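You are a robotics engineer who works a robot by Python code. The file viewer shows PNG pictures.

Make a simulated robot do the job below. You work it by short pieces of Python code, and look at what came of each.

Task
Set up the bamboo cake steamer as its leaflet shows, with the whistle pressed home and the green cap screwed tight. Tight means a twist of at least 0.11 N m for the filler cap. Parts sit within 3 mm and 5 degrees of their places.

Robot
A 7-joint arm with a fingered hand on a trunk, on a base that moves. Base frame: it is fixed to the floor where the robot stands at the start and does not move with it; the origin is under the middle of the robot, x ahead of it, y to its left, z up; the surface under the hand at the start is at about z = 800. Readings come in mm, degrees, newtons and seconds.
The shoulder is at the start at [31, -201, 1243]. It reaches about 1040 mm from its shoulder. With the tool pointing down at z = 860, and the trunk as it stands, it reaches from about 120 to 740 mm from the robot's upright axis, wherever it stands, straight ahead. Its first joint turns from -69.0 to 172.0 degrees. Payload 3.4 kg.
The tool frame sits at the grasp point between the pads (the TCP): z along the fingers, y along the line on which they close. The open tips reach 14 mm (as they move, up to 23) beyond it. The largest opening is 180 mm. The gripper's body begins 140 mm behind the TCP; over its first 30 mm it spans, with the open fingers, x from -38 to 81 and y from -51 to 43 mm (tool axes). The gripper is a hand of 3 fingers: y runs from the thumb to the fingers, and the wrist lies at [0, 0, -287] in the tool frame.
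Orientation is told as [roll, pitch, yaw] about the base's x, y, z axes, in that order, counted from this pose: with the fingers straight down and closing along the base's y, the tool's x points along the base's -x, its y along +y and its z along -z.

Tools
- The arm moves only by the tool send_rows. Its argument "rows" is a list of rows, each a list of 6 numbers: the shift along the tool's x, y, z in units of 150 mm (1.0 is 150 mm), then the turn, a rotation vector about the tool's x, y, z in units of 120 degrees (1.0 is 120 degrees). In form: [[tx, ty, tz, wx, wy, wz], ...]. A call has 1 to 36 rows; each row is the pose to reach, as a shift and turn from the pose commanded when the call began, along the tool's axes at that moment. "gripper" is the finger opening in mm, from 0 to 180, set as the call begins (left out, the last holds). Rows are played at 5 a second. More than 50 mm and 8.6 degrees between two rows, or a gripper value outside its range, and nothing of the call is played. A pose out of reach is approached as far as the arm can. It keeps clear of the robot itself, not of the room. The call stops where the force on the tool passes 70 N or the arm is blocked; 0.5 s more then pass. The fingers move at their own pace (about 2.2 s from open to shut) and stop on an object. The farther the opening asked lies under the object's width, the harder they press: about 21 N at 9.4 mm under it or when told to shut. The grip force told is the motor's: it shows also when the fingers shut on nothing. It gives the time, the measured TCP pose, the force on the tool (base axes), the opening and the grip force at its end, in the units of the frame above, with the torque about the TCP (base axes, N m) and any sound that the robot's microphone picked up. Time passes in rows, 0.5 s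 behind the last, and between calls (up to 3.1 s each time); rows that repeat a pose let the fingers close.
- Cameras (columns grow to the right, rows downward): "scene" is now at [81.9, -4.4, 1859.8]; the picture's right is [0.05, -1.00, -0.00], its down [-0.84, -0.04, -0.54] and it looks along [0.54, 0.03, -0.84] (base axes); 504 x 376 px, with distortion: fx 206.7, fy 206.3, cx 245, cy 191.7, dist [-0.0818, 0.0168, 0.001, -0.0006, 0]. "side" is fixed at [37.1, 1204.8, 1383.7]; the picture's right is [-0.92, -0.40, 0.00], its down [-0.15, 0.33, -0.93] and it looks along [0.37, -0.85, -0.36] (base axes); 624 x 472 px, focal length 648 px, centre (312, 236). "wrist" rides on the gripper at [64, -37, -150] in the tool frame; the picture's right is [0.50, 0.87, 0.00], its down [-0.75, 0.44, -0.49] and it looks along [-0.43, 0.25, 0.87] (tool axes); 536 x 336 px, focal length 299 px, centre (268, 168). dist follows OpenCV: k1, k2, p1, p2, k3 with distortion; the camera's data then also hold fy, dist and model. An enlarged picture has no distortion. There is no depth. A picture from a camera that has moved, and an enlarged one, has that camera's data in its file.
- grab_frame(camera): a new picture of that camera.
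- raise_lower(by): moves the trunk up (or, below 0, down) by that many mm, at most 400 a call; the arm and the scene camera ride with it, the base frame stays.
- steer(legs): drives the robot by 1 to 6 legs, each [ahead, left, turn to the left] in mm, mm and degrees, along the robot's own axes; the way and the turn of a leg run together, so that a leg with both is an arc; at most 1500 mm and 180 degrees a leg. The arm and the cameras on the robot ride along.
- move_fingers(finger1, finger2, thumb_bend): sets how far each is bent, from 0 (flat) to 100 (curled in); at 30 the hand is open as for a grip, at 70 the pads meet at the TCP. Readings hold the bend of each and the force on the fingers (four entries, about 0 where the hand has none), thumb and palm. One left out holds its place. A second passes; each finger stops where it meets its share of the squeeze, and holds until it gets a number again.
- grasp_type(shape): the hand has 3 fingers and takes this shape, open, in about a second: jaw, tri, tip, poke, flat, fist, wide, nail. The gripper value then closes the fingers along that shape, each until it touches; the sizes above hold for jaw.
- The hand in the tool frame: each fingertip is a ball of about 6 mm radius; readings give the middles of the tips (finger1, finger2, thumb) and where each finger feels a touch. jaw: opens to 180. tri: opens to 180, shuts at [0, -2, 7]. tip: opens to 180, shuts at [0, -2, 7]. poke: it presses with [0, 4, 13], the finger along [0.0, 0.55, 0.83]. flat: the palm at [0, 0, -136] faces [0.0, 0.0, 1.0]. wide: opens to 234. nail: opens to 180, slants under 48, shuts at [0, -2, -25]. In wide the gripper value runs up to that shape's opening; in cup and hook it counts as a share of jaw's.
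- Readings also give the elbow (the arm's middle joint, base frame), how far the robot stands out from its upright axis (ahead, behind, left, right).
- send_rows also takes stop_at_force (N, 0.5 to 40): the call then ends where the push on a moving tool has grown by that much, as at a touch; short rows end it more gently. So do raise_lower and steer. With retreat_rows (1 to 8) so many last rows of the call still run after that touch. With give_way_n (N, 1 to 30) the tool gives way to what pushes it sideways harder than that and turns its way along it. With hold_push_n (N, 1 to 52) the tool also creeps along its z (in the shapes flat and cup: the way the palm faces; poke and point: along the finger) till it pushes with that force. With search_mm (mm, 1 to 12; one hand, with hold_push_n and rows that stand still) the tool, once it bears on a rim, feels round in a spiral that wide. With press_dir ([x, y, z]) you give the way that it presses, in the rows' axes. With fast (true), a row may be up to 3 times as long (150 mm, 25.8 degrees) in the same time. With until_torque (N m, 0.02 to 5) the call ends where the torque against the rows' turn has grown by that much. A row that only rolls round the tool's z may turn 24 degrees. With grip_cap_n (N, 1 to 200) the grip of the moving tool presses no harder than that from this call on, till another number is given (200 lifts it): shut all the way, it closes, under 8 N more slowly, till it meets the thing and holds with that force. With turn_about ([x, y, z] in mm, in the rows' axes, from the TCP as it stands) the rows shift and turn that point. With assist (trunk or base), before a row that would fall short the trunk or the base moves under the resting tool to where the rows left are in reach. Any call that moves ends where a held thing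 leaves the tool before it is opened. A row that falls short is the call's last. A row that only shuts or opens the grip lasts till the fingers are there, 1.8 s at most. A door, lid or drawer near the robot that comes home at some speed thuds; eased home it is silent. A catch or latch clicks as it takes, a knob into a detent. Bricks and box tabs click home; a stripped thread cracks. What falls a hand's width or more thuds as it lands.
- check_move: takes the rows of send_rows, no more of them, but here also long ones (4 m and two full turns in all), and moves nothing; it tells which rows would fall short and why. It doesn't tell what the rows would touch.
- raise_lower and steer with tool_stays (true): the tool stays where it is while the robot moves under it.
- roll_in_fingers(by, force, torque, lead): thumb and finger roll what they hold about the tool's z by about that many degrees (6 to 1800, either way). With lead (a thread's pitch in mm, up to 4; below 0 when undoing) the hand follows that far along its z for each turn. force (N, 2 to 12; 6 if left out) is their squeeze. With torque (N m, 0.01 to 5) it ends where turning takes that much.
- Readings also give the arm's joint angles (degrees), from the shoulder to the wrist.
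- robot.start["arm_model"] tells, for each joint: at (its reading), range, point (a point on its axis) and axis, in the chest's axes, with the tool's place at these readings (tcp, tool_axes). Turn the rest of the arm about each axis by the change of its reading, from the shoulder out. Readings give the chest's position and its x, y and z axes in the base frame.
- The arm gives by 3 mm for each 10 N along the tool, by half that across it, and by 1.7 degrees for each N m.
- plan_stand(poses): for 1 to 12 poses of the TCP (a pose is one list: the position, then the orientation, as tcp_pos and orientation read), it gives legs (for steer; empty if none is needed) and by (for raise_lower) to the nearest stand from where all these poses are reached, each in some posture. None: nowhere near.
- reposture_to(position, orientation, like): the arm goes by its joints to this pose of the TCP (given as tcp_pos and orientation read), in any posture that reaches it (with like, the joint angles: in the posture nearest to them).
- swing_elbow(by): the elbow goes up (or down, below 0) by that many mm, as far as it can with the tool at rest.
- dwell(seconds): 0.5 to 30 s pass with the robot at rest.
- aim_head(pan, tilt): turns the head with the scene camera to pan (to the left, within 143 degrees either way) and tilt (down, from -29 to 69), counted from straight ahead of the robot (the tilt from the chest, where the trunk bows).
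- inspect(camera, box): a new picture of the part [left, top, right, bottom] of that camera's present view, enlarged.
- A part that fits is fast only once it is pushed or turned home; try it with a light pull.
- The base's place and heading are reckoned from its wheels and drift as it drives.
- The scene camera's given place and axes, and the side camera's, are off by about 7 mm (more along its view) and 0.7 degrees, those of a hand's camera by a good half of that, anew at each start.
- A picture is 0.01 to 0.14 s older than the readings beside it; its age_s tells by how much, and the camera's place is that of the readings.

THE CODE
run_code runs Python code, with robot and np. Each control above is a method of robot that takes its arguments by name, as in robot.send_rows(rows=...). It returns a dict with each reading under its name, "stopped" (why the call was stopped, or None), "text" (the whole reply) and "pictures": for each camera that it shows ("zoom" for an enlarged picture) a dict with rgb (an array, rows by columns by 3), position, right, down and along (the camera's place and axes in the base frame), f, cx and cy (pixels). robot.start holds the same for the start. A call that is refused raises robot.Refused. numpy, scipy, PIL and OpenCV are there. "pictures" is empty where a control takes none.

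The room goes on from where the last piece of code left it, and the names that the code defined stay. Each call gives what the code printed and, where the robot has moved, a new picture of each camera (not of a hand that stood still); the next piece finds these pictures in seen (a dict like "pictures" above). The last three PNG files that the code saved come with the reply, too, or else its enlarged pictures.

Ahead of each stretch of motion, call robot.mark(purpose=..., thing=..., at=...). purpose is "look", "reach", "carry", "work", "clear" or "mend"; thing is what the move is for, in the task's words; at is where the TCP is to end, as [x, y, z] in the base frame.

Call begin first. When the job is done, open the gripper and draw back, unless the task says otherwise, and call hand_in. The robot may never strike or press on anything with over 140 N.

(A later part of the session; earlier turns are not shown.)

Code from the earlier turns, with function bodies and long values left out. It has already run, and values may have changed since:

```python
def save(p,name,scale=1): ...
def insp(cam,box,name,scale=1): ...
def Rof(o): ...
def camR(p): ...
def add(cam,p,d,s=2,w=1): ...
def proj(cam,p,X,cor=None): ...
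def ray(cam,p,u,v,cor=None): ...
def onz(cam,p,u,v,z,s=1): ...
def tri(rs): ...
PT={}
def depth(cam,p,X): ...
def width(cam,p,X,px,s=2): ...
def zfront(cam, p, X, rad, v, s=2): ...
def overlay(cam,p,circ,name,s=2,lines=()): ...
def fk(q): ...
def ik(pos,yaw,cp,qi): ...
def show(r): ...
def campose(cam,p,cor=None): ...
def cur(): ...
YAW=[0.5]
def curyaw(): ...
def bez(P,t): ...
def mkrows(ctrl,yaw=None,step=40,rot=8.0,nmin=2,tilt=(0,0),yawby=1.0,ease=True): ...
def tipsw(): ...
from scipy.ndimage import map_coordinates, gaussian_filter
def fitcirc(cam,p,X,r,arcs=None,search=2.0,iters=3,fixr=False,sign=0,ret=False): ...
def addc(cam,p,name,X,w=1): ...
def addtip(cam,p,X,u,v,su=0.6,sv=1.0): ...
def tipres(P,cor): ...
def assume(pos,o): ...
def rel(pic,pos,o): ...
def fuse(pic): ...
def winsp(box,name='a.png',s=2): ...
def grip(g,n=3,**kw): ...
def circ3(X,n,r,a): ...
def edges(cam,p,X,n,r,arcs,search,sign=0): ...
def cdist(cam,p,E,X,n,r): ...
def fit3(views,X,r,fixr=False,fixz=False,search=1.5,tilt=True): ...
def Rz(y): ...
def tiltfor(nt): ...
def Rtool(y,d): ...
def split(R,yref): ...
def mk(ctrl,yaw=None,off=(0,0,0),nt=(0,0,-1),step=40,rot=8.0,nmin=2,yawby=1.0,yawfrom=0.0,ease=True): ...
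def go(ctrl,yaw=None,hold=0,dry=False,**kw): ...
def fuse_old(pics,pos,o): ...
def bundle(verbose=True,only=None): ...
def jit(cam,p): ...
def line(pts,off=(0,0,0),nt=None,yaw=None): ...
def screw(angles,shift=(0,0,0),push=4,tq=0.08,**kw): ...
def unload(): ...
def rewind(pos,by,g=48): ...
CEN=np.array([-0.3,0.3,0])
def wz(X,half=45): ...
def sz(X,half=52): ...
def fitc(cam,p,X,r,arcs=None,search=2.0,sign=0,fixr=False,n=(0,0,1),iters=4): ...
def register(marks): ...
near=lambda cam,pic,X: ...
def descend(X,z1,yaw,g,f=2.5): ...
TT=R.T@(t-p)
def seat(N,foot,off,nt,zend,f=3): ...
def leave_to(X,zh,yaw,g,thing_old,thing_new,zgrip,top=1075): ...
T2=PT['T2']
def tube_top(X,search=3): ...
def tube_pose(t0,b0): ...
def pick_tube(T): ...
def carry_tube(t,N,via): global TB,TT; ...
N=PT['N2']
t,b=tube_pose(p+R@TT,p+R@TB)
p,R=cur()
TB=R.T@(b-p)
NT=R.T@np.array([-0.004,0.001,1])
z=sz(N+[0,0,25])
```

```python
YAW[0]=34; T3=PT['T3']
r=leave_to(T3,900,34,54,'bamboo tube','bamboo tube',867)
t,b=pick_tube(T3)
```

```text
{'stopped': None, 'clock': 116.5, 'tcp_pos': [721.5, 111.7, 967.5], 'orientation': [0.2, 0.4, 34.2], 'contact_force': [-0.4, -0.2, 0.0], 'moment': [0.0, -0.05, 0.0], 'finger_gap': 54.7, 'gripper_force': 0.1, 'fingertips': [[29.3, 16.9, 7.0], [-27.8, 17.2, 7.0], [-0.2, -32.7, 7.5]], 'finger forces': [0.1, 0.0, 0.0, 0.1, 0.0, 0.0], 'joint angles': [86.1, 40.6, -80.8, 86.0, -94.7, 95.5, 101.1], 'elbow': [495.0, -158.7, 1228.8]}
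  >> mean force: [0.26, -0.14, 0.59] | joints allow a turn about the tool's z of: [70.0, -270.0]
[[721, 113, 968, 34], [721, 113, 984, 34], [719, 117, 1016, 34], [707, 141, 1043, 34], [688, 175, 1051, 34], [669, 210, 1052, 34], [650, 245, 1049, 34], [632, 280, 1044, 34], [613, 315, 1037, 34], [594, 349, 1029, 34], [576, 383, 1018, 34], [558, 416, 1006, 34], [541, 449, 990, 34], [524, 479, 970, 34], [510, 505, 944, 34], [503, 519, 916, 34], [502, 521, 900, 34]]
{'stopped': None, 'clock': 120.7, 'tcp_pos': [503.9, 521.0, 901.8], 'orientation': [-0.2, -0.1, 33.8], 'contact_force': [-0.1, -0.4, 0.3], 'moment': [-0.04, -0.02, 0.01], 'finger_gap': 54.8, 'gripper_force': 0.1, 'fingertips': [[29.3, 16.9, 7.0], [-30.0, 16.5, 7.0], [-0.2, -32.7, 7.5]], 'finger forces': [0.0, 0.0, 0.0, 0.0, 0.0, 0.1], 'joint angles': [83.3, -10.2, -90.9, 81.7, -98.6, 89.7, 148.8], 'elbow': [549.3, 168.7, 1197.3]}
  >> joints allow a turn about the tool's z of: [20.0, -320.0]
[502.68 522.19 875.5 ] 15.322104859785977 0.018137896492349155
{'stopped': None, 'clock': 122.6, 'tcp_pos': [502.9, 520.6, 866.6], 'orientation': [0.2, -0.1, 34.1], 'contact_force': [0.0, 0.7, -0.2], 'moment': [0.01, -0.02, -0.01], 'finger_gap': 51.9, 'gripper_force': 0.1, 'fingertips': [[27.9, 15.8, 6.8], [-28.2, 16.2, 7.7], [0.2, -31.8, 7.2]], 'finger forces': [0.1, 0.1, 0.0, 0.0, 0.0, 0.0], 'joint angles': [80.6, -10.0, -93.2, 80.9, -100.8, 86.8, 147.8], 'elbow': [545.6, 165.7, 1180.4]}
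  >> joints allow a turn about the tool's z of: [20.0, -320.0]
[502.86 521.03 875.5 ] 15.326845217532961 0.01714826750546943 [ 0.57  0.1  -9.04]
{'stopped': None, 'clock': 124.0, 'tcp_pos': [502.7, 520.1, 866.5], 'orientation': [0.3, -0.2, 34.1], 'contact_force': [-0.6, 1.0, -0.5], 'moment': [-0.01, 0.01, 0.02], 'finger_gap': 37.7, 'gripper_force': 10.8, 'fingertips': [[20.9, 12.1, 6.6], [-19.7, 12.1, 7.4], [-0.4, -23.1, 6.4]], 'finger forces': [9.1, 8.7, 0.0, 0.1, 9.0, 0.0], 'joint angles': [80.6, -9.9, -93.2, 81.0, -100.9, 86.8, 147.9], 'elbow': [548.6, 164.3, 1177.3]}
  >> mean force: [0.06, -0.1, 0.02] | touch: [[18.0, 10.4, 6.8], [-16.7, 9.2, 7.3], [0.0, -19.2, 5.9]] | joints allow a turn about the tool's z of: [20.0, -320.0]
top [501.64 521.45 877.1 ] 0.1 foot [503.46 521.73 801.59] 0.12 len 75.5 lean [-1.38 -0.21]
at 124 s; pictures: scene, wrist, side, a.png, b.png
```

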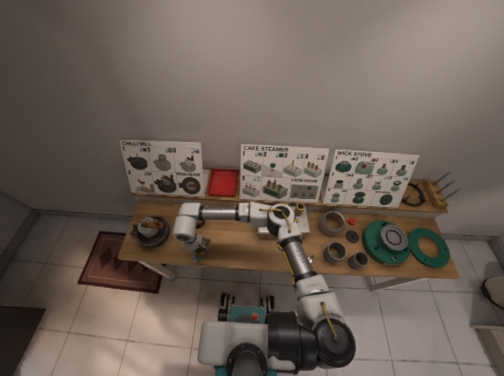

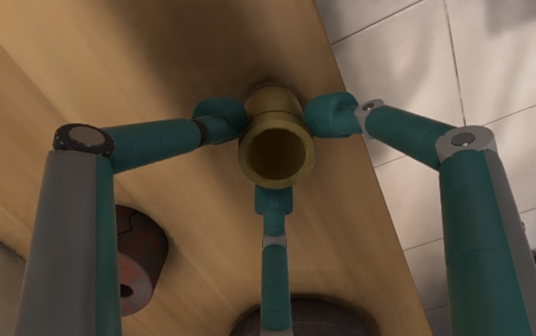

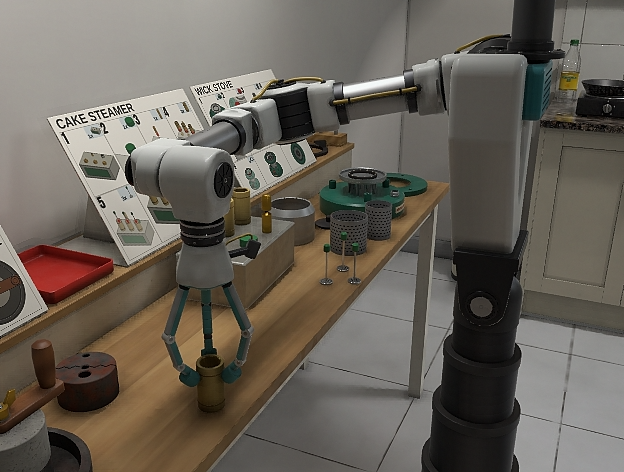

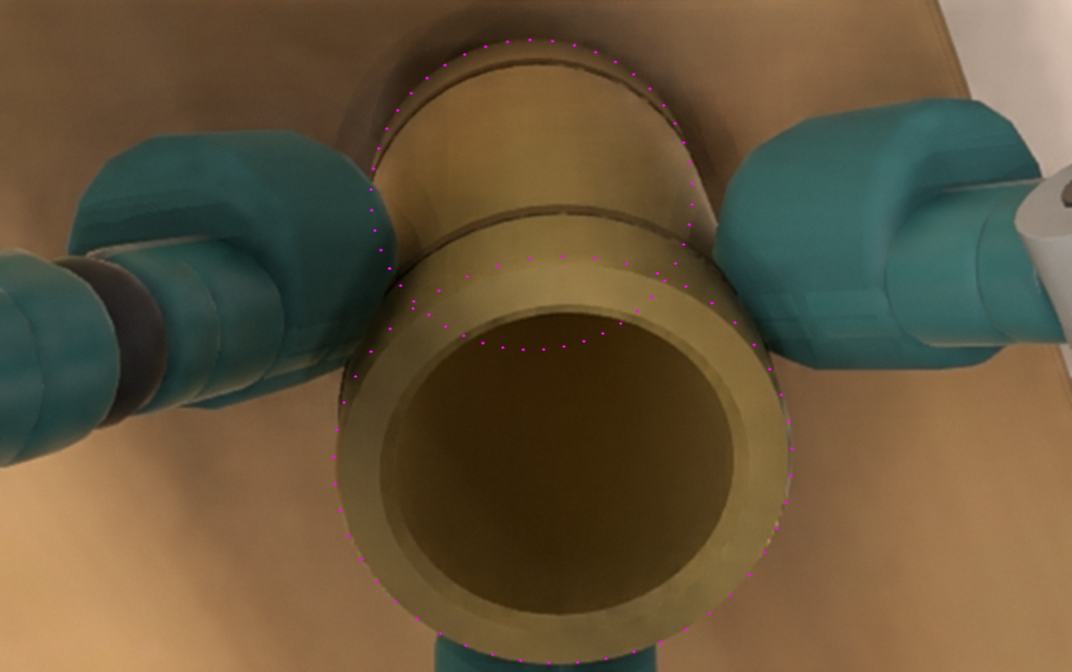

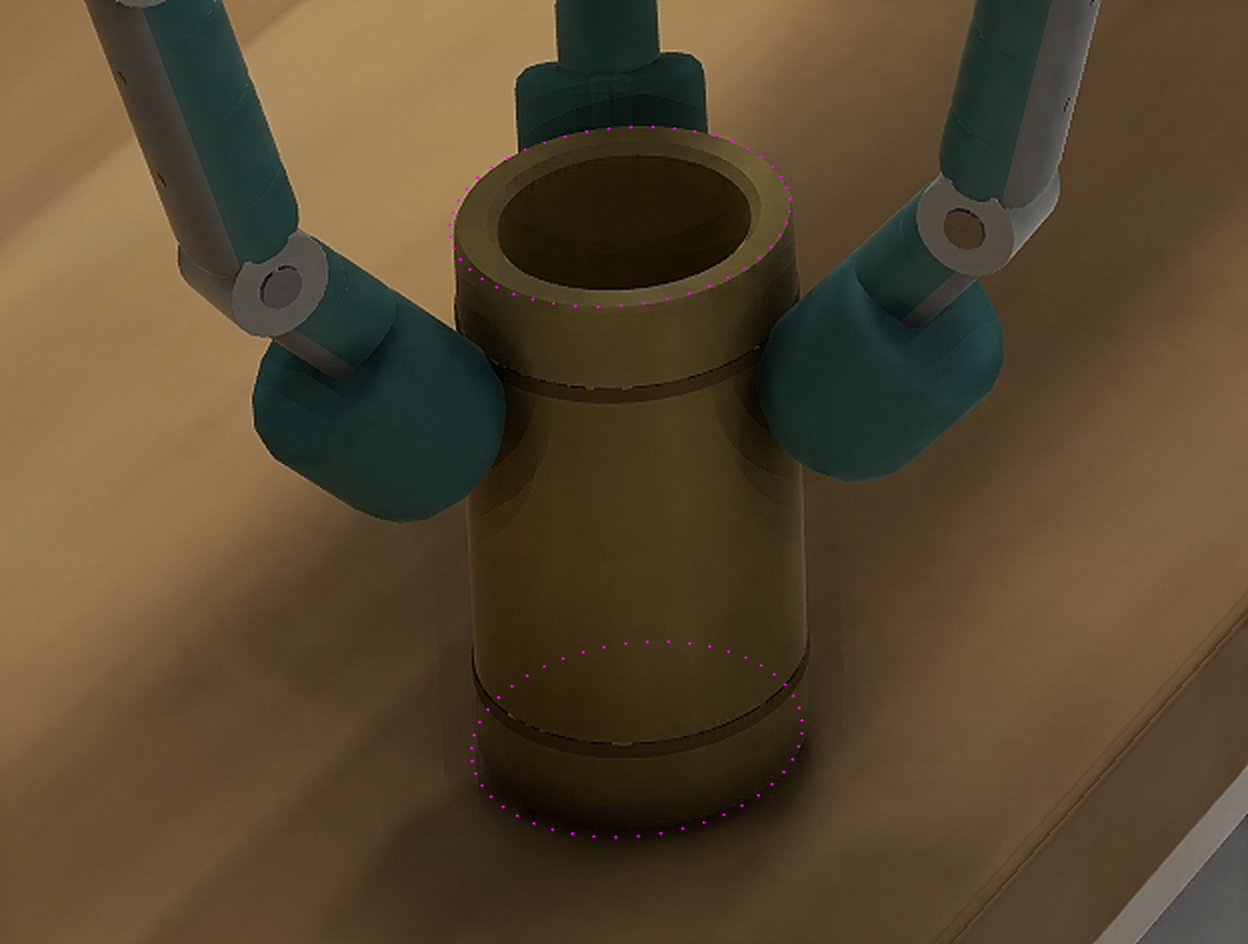

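```python
def carry_tube(t,b,N,via):
    global TT,TB
    p,R=cur(); TT=R.T@(t-p); TB=R.T@(b-p); NT=(TT-TB)/np.linalg.norm(TT-TB); TB=TT-NT*74.6; b=p+R@TB
    path=[[b[0],b[1],930],[b[0],b[1],985],via,[N[0],N[1],990],[N[0],N[1],924]]
    rows,pts,ys=mk(path,yaw=34,off=TB,nt=NT,step=42); print(np.round(pts).astype(int).tolist())
    robot.mark(purpose='carry',thing='bamboo tube',at=[float(N[0]),float(N[1]),967])
    return go(path,yaw=34,off=TB,nt=NT,step=42)
N=PT['N1']
r=carry_tube(t,b,N,[660,280,975])
register(['N2'])
p,R=cur(); print(p); t,b=tube_pose(p+R@TT,p+R@TB); print(b-N)
```

```text
[[503, 522, 803], [503, 522, 819], [504, 520, 853], [510, 511, 893], [524, 490, 925], [544, 459, 945], [566, 425, 958], [588, 391, 965], [610, 356, 970], [633, 321, 972], [656, 286, 972], [678, 251, 969], [700, 216, 960], [714, 194, 940], [716, 192, 924]]
{'stopped': None, 'clock': 127.8, 'tcp_pos': [716.0, 190.6, 987.1], 'orientation': [0.3, 1.1, 34.2], 'contact_force': [-0.3, 0.3, 0.4], 'moment': [0.01, 0.01, -0.02], 'finger_gap': 37.7, 'gripper_force': 10.2, 'fingertips': [[20.9, 12.1, 6.6], [-19.7, 12.1, 7.4], [-0.4, -23.1, 6.4]], 'finger forces': [8.7, 8.6, 0.0, 0.0, 8.6, 0.0], 'joint angles': [88.9, 31.2, -82.0, 83.2, -92.8, 97.1, 108.0], 'elbow': [528.4, -104.8, 1238.6]}
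  >> touch: [[18.1, 10.1, 7.5], [-17.1, 10.4, 6.6], [-0.5, -18.7, 5.5]] | joints allow a turn about the tool's z of: [60.0, -280.0]
  mark N2 [-0.45 -0.05  0.  ] 0.1
  shift [0.41 0.05 0.05]
[716.77 191.14 987.33]
top [715.6  190.52 998.56] 0.07 foot [716.04 190.19 923.63] 0.09 len 74.9 lean [-0.34  0.25]
[ 0.32 -1.31  8.19]
at 128 s; pictures: scene, wrist, side, a.png, b.png
```

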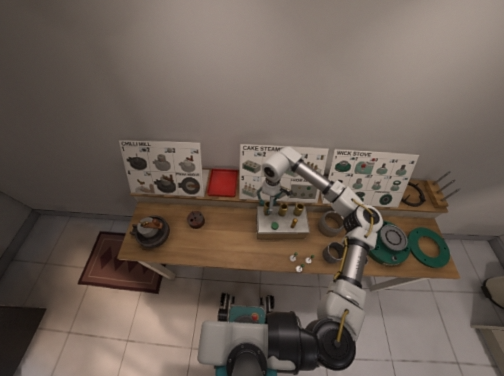

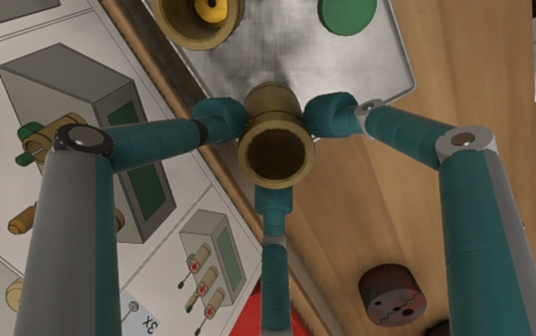

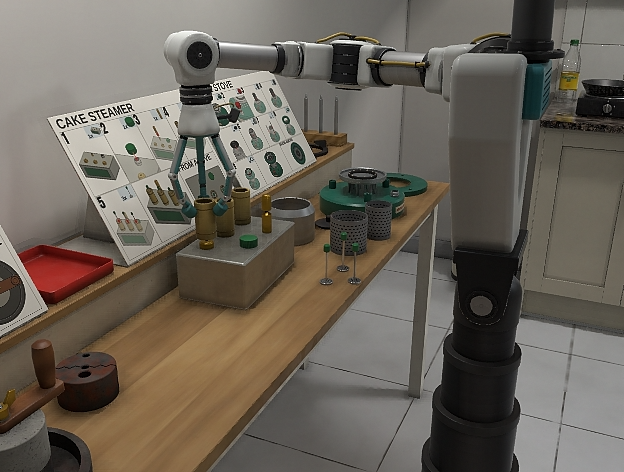

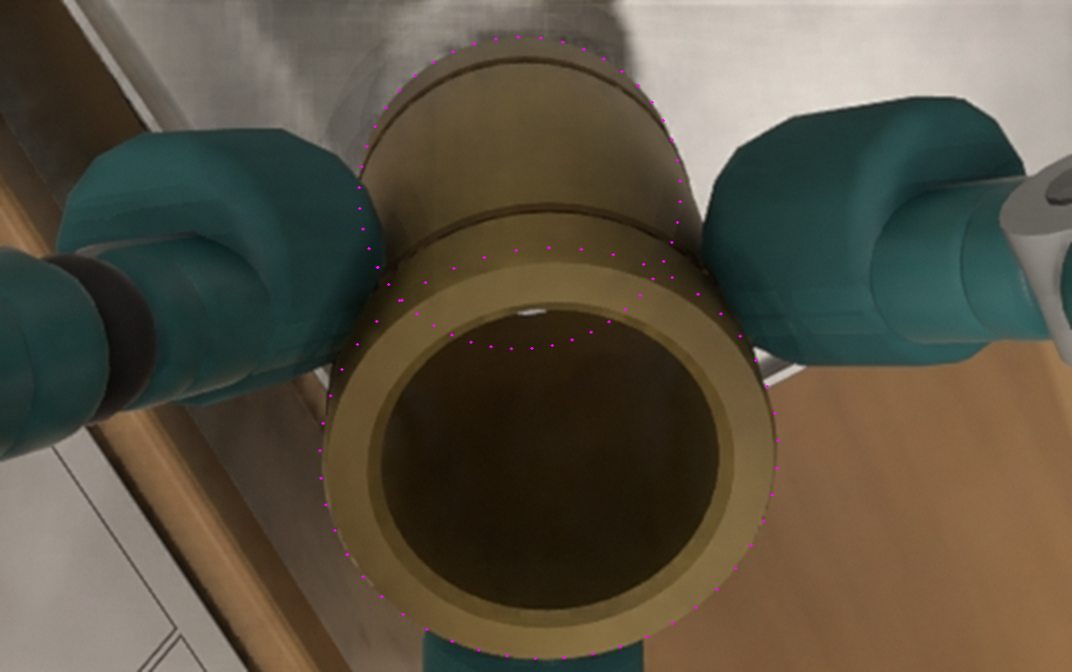

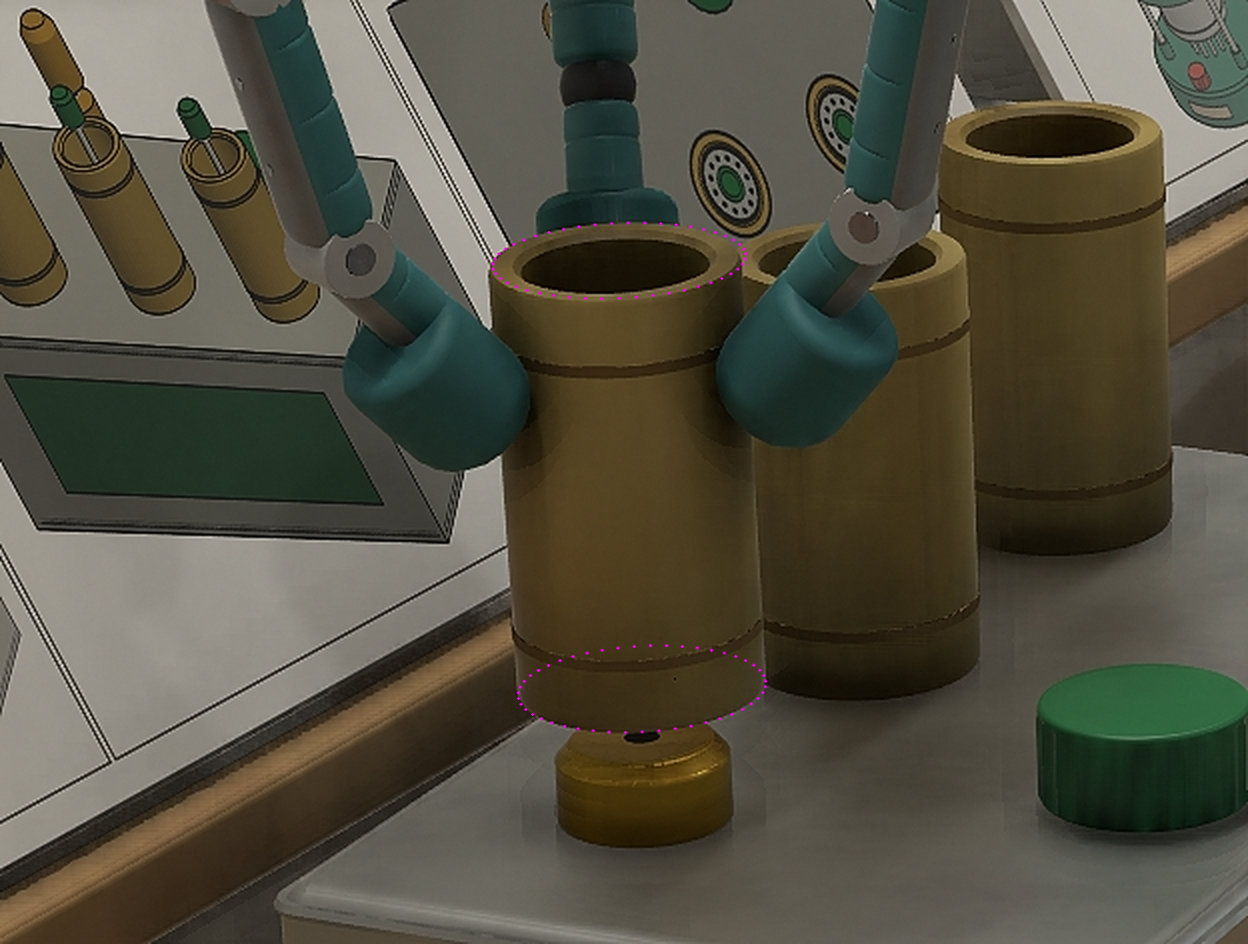

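```python
p,R=cur(); TB=R.T@(b-p); NT=R.T@np.array([-0.004,0.003,1])
r=seat(N,b,TB,NT,899.0)
z=sz(N+[0,0,25]); overlay('side',z,[(N-[0,0,14.2],20.4),(N+[0,0,60.4],20.4)],'b.png')
z=insp('side',[305,222,385,292],'c.png',2); overlay('side',z,[(PT[n],5) for n in 'ABC']+[(PT[n+'d'],14.3) for n in 'ABC'],'c.png')
```

```text
{'stopped': None, 'clock': 129.9, 'tcp_pos': [715.9, 192.5, 965.1], 'orientation': [0.7, 1.4, 34.3], 'contact_force': [1.1, -0.7, 2.2], 'moment': [-0.05, -0.03, 0.0], 'finger_gap': 38.1, 'gripper_force': 9.7, 'fingertips': [[20.7, 12.2, 5.2], [-20.0, 11.4, 7.0], [-0.4, -23.1, 6.4]], 'finger forces': [8.6, 8.7, 0.0, 0.0, 9.2, 0.0], 'joint angles': [87.1, 31.1, -82.6, 82.9, -93.7, 95.6, 107.8], 'elbow': [528.5, -104.7, 1225.9]}
  >> touch: [[18.3, 10.6, 5.9], [-17.1, 10.5, 6.9], [-0.5, -18.5, 6.0]] | joints allow a turn about the tool's z of: [60.0, -270.0]
at 130 s; pictures: scene, wrist, side, b.png, c.png
```

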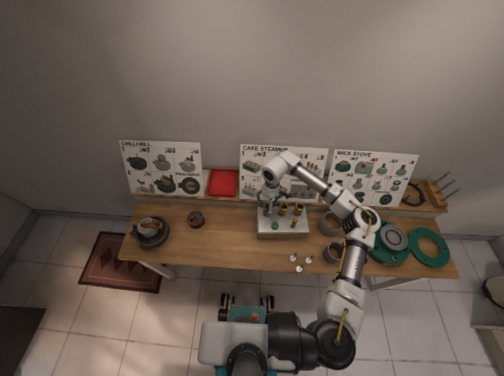

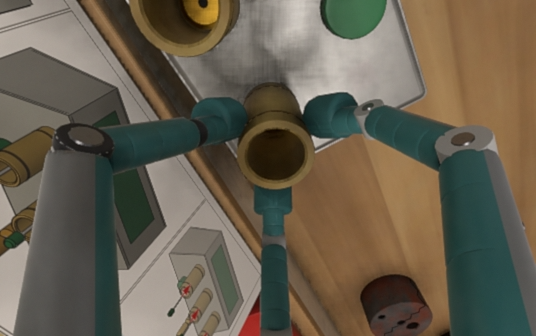

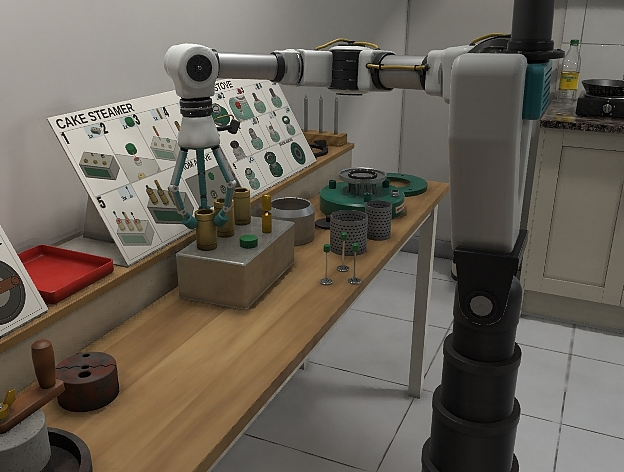

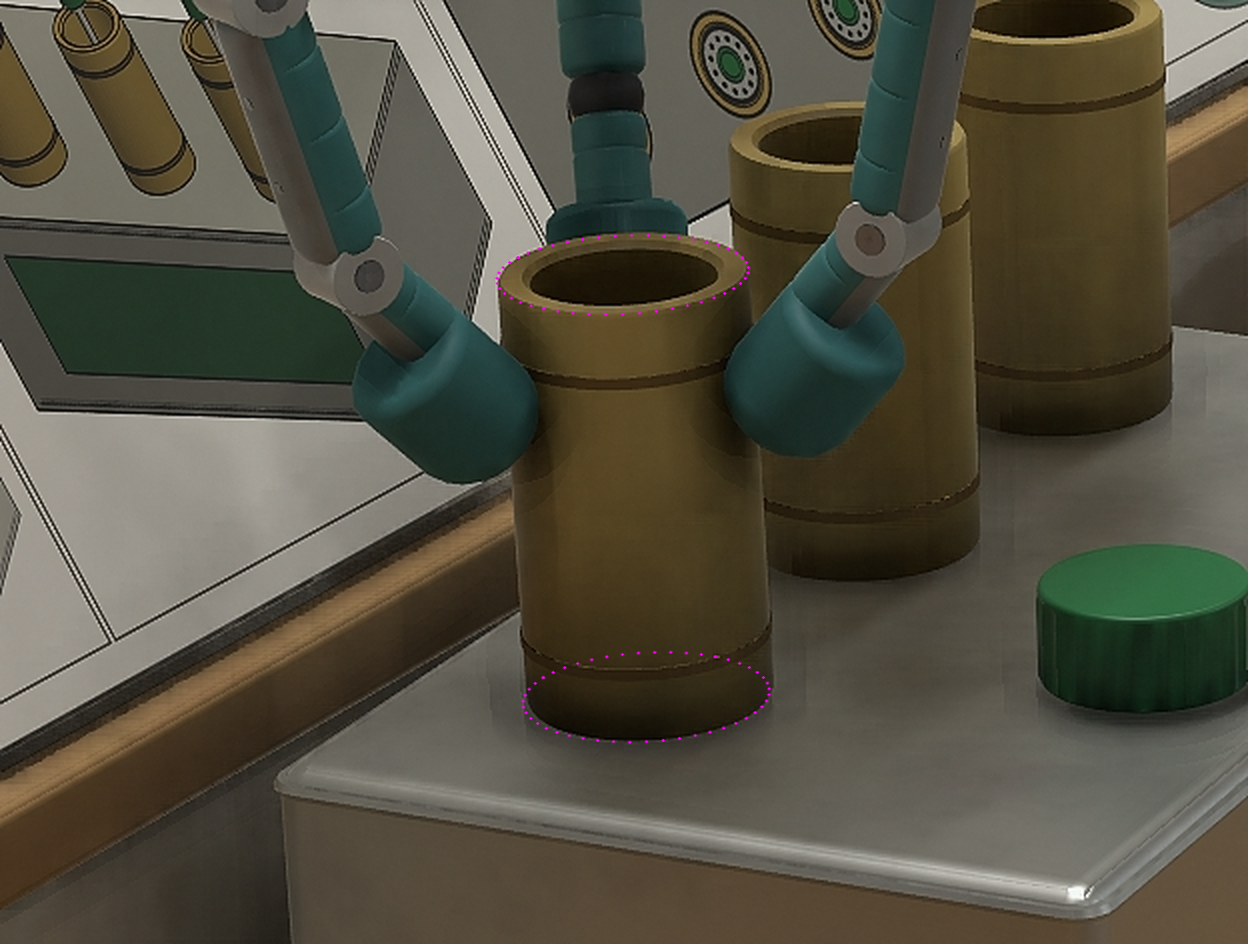

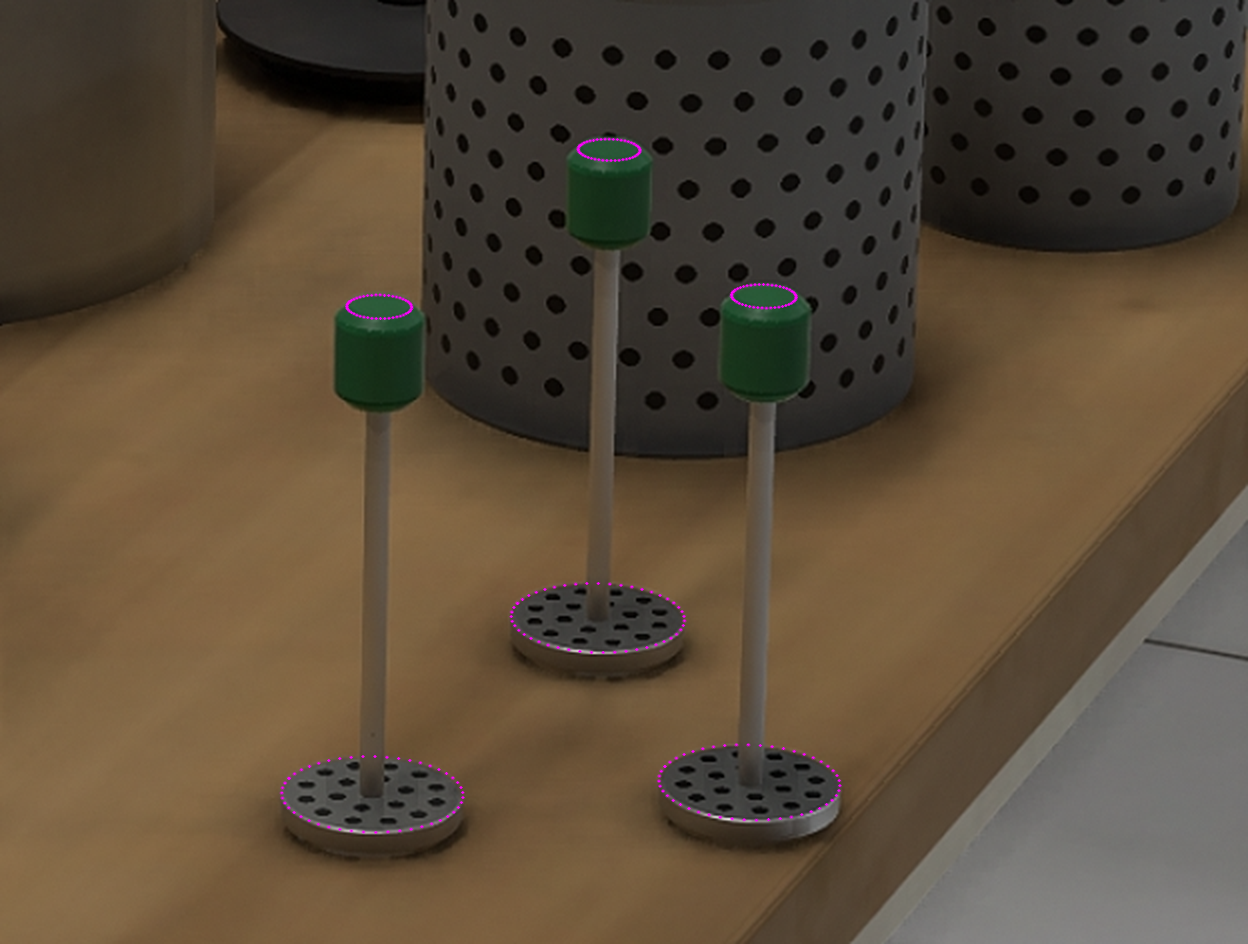

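```python
from scipy import ndimage as ndi
def knob_px(cam,z,X):
    im=np.asarray(z['rgb']).astype(float); im=np.stack([gaussian_filter(im[...,k],1) for k in range(3)],-1)
    m=(im[...,1]>1.35*im[...,2])&(im[...,1]>1.3*im[...,0])
    m=ndi.binary_fill_holes(ndi.binary_opening(m,iterations=2)); L,n=ndi.label(m); uv=proj(cam,z,X)
    cs=[(np.array(ndi.center_of_mass(L==i))[::-1]+0.5,(L==i).sum()) for i in range(1,n+1) if (L==i).sum()>200]
    c,a=min(cs,key=lambda c:np.linalg.norm(c[0]-uv)); return c,a*(depth(cam,z,X)/z['f'])**2
def knob_at(X):
    z=wz(X,50); c,a=knob_px('wrist',z,X); Xk=onz('wrist',z,c[0],c[1],X[2]); return Xk,a,z
YAW[0]=34; Cp=PT['C']
r=leave_to(Cp,914,34,54,'bamboo tube','plunger',887)
Xk,a,z=knob_at(Cp-[0,0,7.4]); p,R=cur(); print(Xk,a,R.T@(Xk-p))
W27=winsp([170,50,370,210],'a.png'); d=fitc('wrist',W27,PT['Cd'],14.3,search=2.5); print(d)
overlay('wrist',W27,[(Xk+[0,0,7.4],5),(d[0],14.3)]+[(x,6) for x in tipsw()],'a.png')
```

```text
{'stopped': None, 'clock': 131.1, 'tcp_pos': [715.6, 191.8, 964.8], 'orientation': [0.8, 1.5, 34.1], 'contact_force': [0.3, -0.2, -0.4], 'moment': [0.02, 0.02, -0.02], 'finger_gap': 54.7, 'gripper_force': 0.0, 'fingertips': [[27.9, 16.1, 7.4], [-29.2, 16.4, 6.9], [-1.0, -33.2, 6.4]], 'finger forces': [0.0, 0.1, 0.1, 0.1, 0.0, 0.0], 'joint angles': [87.0, 31.1, -82.7, 82.9, -93.7, 95.5, 107.7], 'elbow': [529.7, -104.4, 1230.3]}
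  >> mean force: [0.2, -0.4, 0.7] | joints allow a turn about the tool's z of: [60.0, -270.0]
[[716, 192, 964, 34], [716, 192, 981, 34], [714, 190, 1014, 34], [698, 173, 1045, 34], [670, 143, 1052, 34], [642, 113, 1049, 34], [615, 83, 1040, 34], [588, 54, 1027, 34], [563, 27, 1011, 34], [539, 1, 989, 34], [519, -20, 960, 34], [510, -30, 930, 34], [508, -32, 914, 34]]
{'stopped': None, 'clock': 134.7, 'tcp_pos': [509.2, -31.8, 911.1], 'orientation': [0.5, 0.0, 33.9], 'contact_force': [-0.2, -0.7, -1.0], 'moment': [0.0, -0.04, -0.02], 'finger_gap': 55.4, 'gripper_force': 0.1, 'fingertips': [[29.2, 17.3, 6.3], [-29.2, 16.4, 6.9], [-1.0, -33.2, 6.4]], 'finger forces': [0.0, 0.0, 0.1, 0.0, 0.0, 0.0], 'joint angles': [74.9, 79.0, -80.2, 124.4, -96.2, 86.2, 101.9], 'elbow': [285.8, -304.2, 1226.4]}
  >> joints allow a turn about the tool's z of: [70.0, -270.0]
[508.04 -30.75 880.95] 162.53301051174287 [ 0.78  0.19 30.18]
(array([507.82, -31.8 , 805.82]), np.float64(14.075812801647338), np.float64(0.05974130209758805))
at 135 s; pictures: scene, wrist, side, a.png
```

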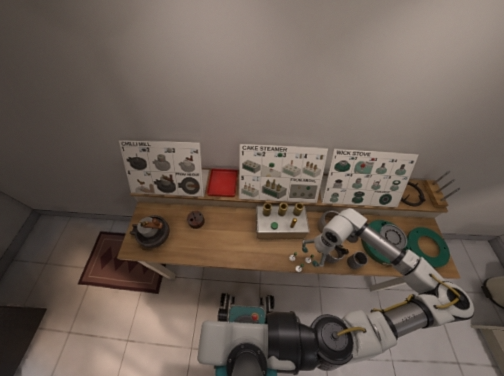

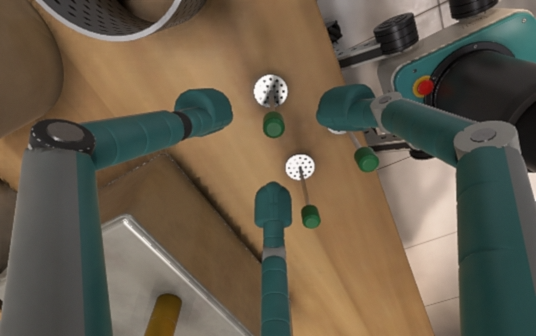

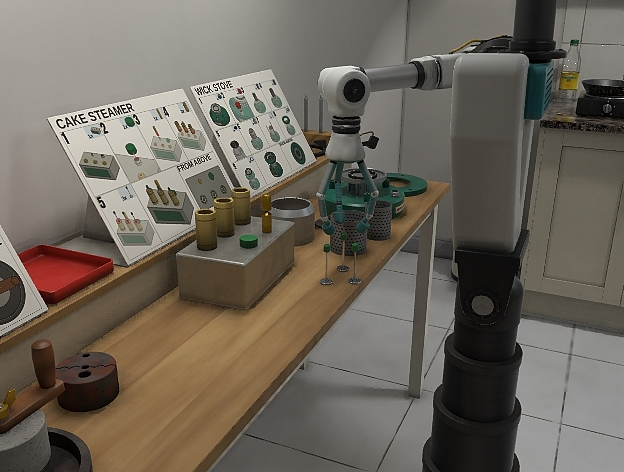

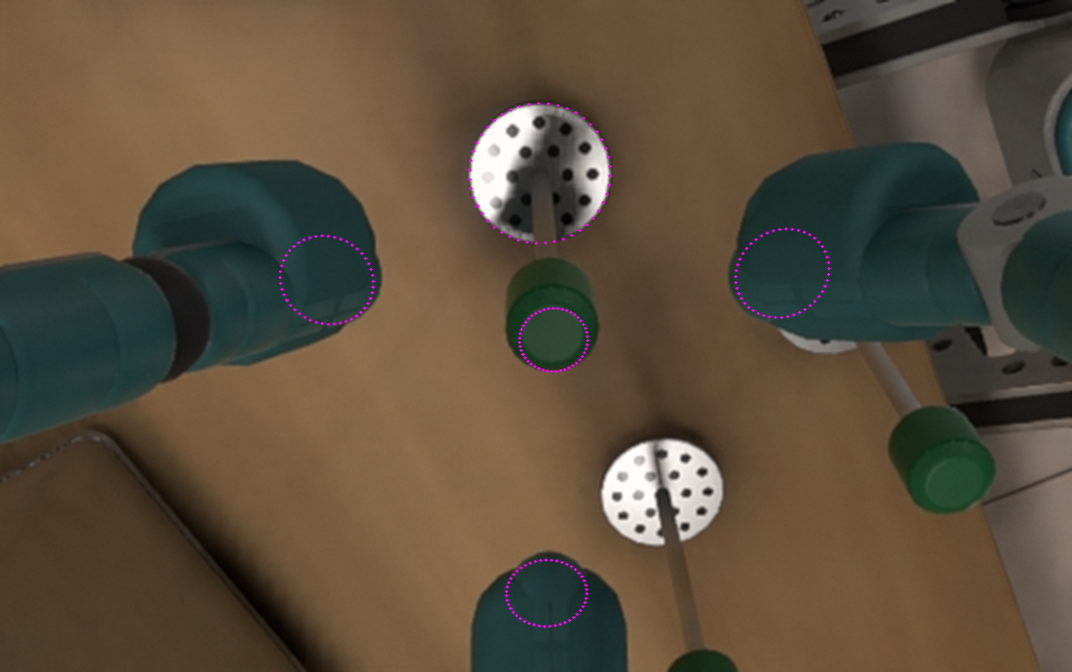

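```python
CEN=np.array([0.2,0.4,0])
def disc_at(X):
    z=wz(X,50); a=near('wrist',z,X); return fitc('wrist',z,X,14.1,arcs=[(a-125,a+125)],search=3)
Xd=d[0].copy()
r=descend(Xd,887.3,34,26,f=2)
Xd,rr,e=disc_at(Xd); p,R=cur(); o=R.T@(np.r_[Xd[:2],881]-p); print(Xd,rr,e,o,p)
W28=winsp([200,70,350,190],'a.png'); overlay('wrist',W28,[(np.r_[Xd[:2],888.4],5),(Xd,14.1)]+[(x,6) for x in tipsw()],'a.png')
z=sz(np.r_[Xd[:2],860]); overlay('side',z,[(x,6) for x in tipsw()],'b.png')
```

```text
{'stopped': None, 'clock': 136.3, 'tcp_pos': [506.2, -32.2, 887.8], 'orientation': [0.0, -0.1, 34.0], 'contact_force': [-0.1, 0.1, -0.7], 'moment': [0.03, 0.0, 0.01], 'finger_gap': 24.2, 'gripper_force': 0.0, 'fingertips': [[16.0, 8.3, 8.0], [-16.9, 9.9, 8.2], [0.4, -19.9, 7.4]], 'finger forces': [0.0, 0.1, 0.1, 0.0, 0.0, 0.1], 'joint angles': [76.2, 78.9, -85.5, 124.6, -99.0, 82.9, 102.7], 'elbow': [287.5, -304.1, 1226.3]}
  >> joints allow a turn about the tool's z of: [70.0, -270.0]
[507.97 -31.87 805.82] 13.957560675559044 0.04781651185570143 [-0.91 -1.48  6.77] [506.36 -31.16 887.76]
at 136 s; pictures: scene, wrist, side, a.png, b.png
```

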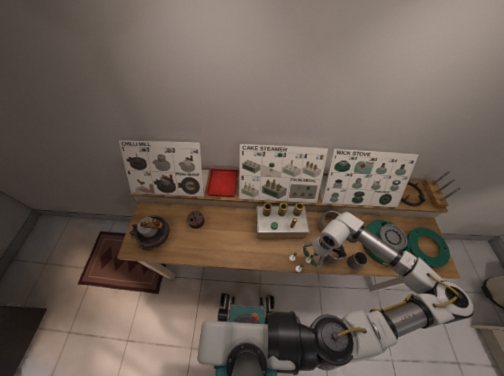

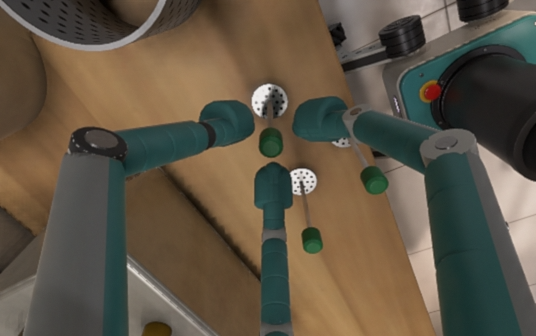

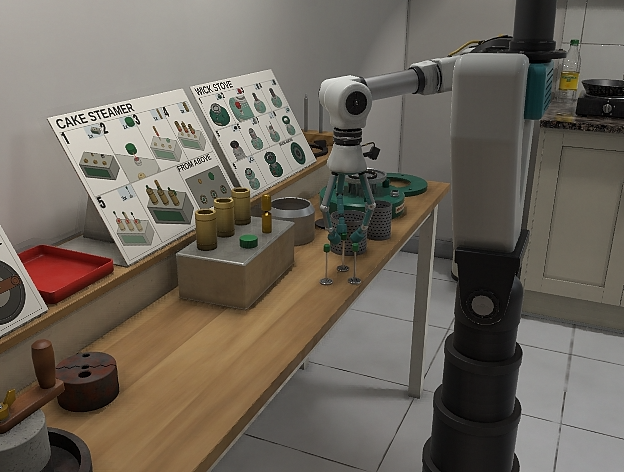

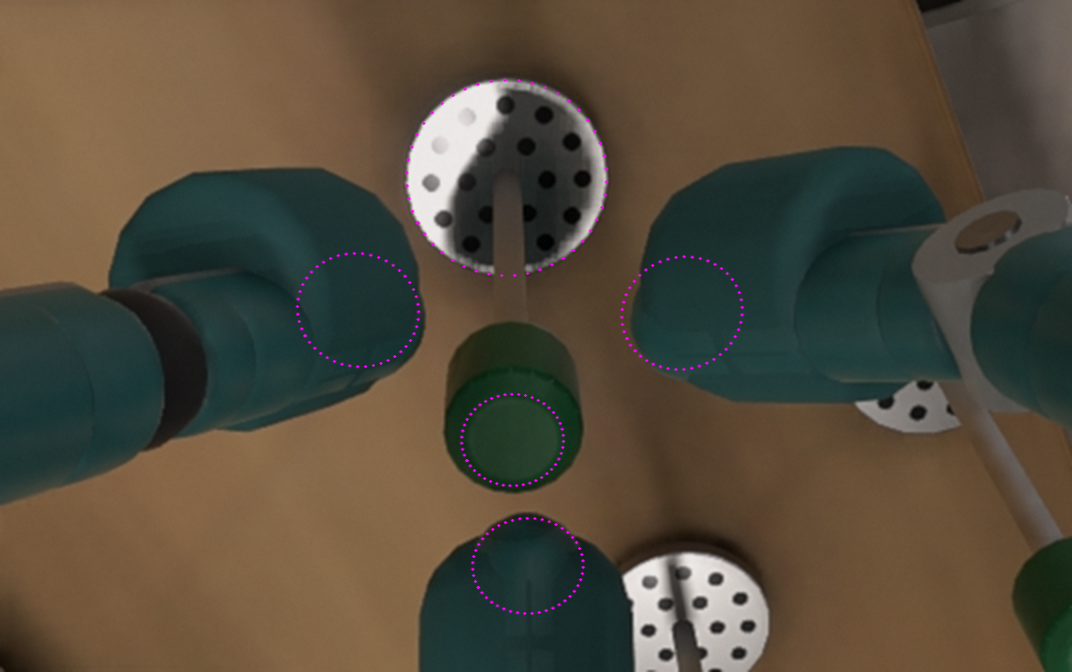

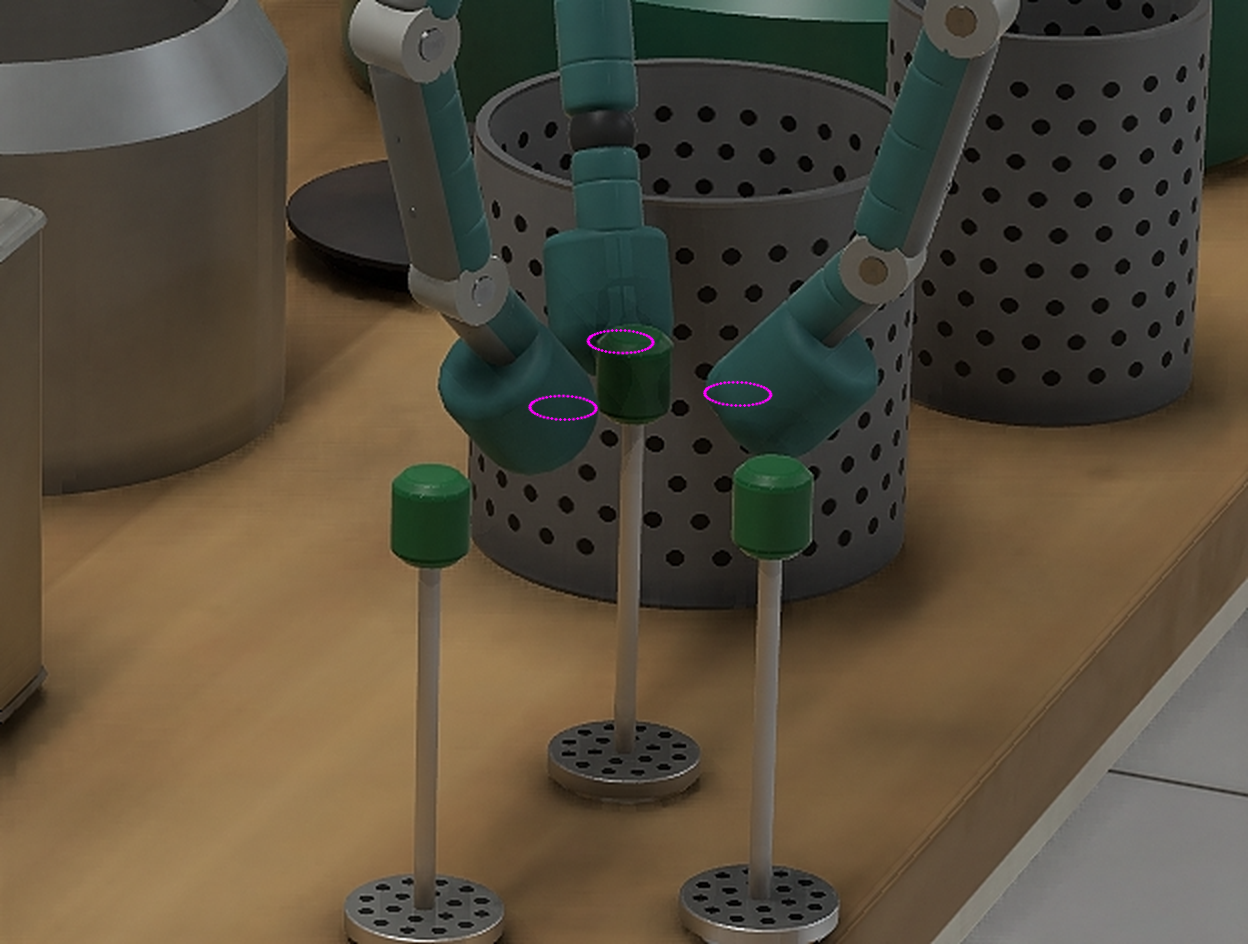

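```python
def plunger_pose(k0,d0,save=True):
    """k0: knob top centre, d0: disc top centre"""
    Wz=wz((k0+d0)/2,70); Dz=sz((k0+d0)/2); aw=near('wrist',Wz,d0); asd=near('side',Dz,d0)
    dd=fit3([('wrist',Wz,[(aw-120,aw+120)]),('side',Dz,[(asd+95,asd+165),(asd+195,asd+265)])],d0,14.05,fixr=True,tilt=False,search=2.5)
    k0=np.r_[k0[:2],dd[0][2]+82.6]
    k=fitc('wrist',Wz,k0-[0,0,2.2],6.95,arcs=[(aw+80,aw+280)],search=1.8,fixr=True); kk=k[0]+[0,0,2.2]
    d=kk-dd[0]; print('knob',kk,round(k[2],2),'disc',dd[0],round(dd[3],2),'lean',np.degrees(d[:2]/d[2]))
    cs=[(dd[0],14.05),(kk,5),(k[0],6.95)]
    if save: overlay('wrist',Wz,cs,'a.png'); overlay('side',Dz,cs,'b.png')
    return kk,dd[0]
r=show(robot.send_rows(rows=[list((o-CEN)*[1,1,0]/150*0.9)+[0,0,0]]*5,gripper=2,grip_cap_n=7))
k,dc=plunger_pose(np.r_[Xd[:2],888.8],Xd+[0,0,0.4])
```

```text
{'stopped': None, 'clock': 137.8, 'tcp_pos': [509.3, -33.8, 887.5], 'orientation': [0.0, -0.1, 34.0], 'contact_force': [-0.5, -0.4, 0.4], 'moment': [0.05, 0.01, 0.01], 'finger_gap': 10.7, 'gripper_force': 7.4, 'fingertips': [[10.0, 6.1, 7.0], [-10.0, 5.8, 6.5], [0.5, -9.6, 7.2]], 'finger forces': [6.9, 6.9, 0.1, 0.0, 6.9, 0.0], 'joint angles': [76.2, 78.9, -85.4, 124.2, -98.9, 82.8, 102.4], 'elbow': [287.5, -304.1, 1226.3]}
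  >> mean force: [0.06, 0.05, 0.11] | touch: [[6.9, 3.8, 7.5], [-5.8, 3.9, 7.1], [0.2, -7.1, 7.0]] | joints allow a turn about the tool's z of: [70.0, -270.0]
knob [508.2  -30.77 887.72] 0.05 disc [508.76 -32.78 805.12] 0.08 lean [-0.39  1.39]
at 138 s; pictures: scene, wrist, side, a.png, b.png
```

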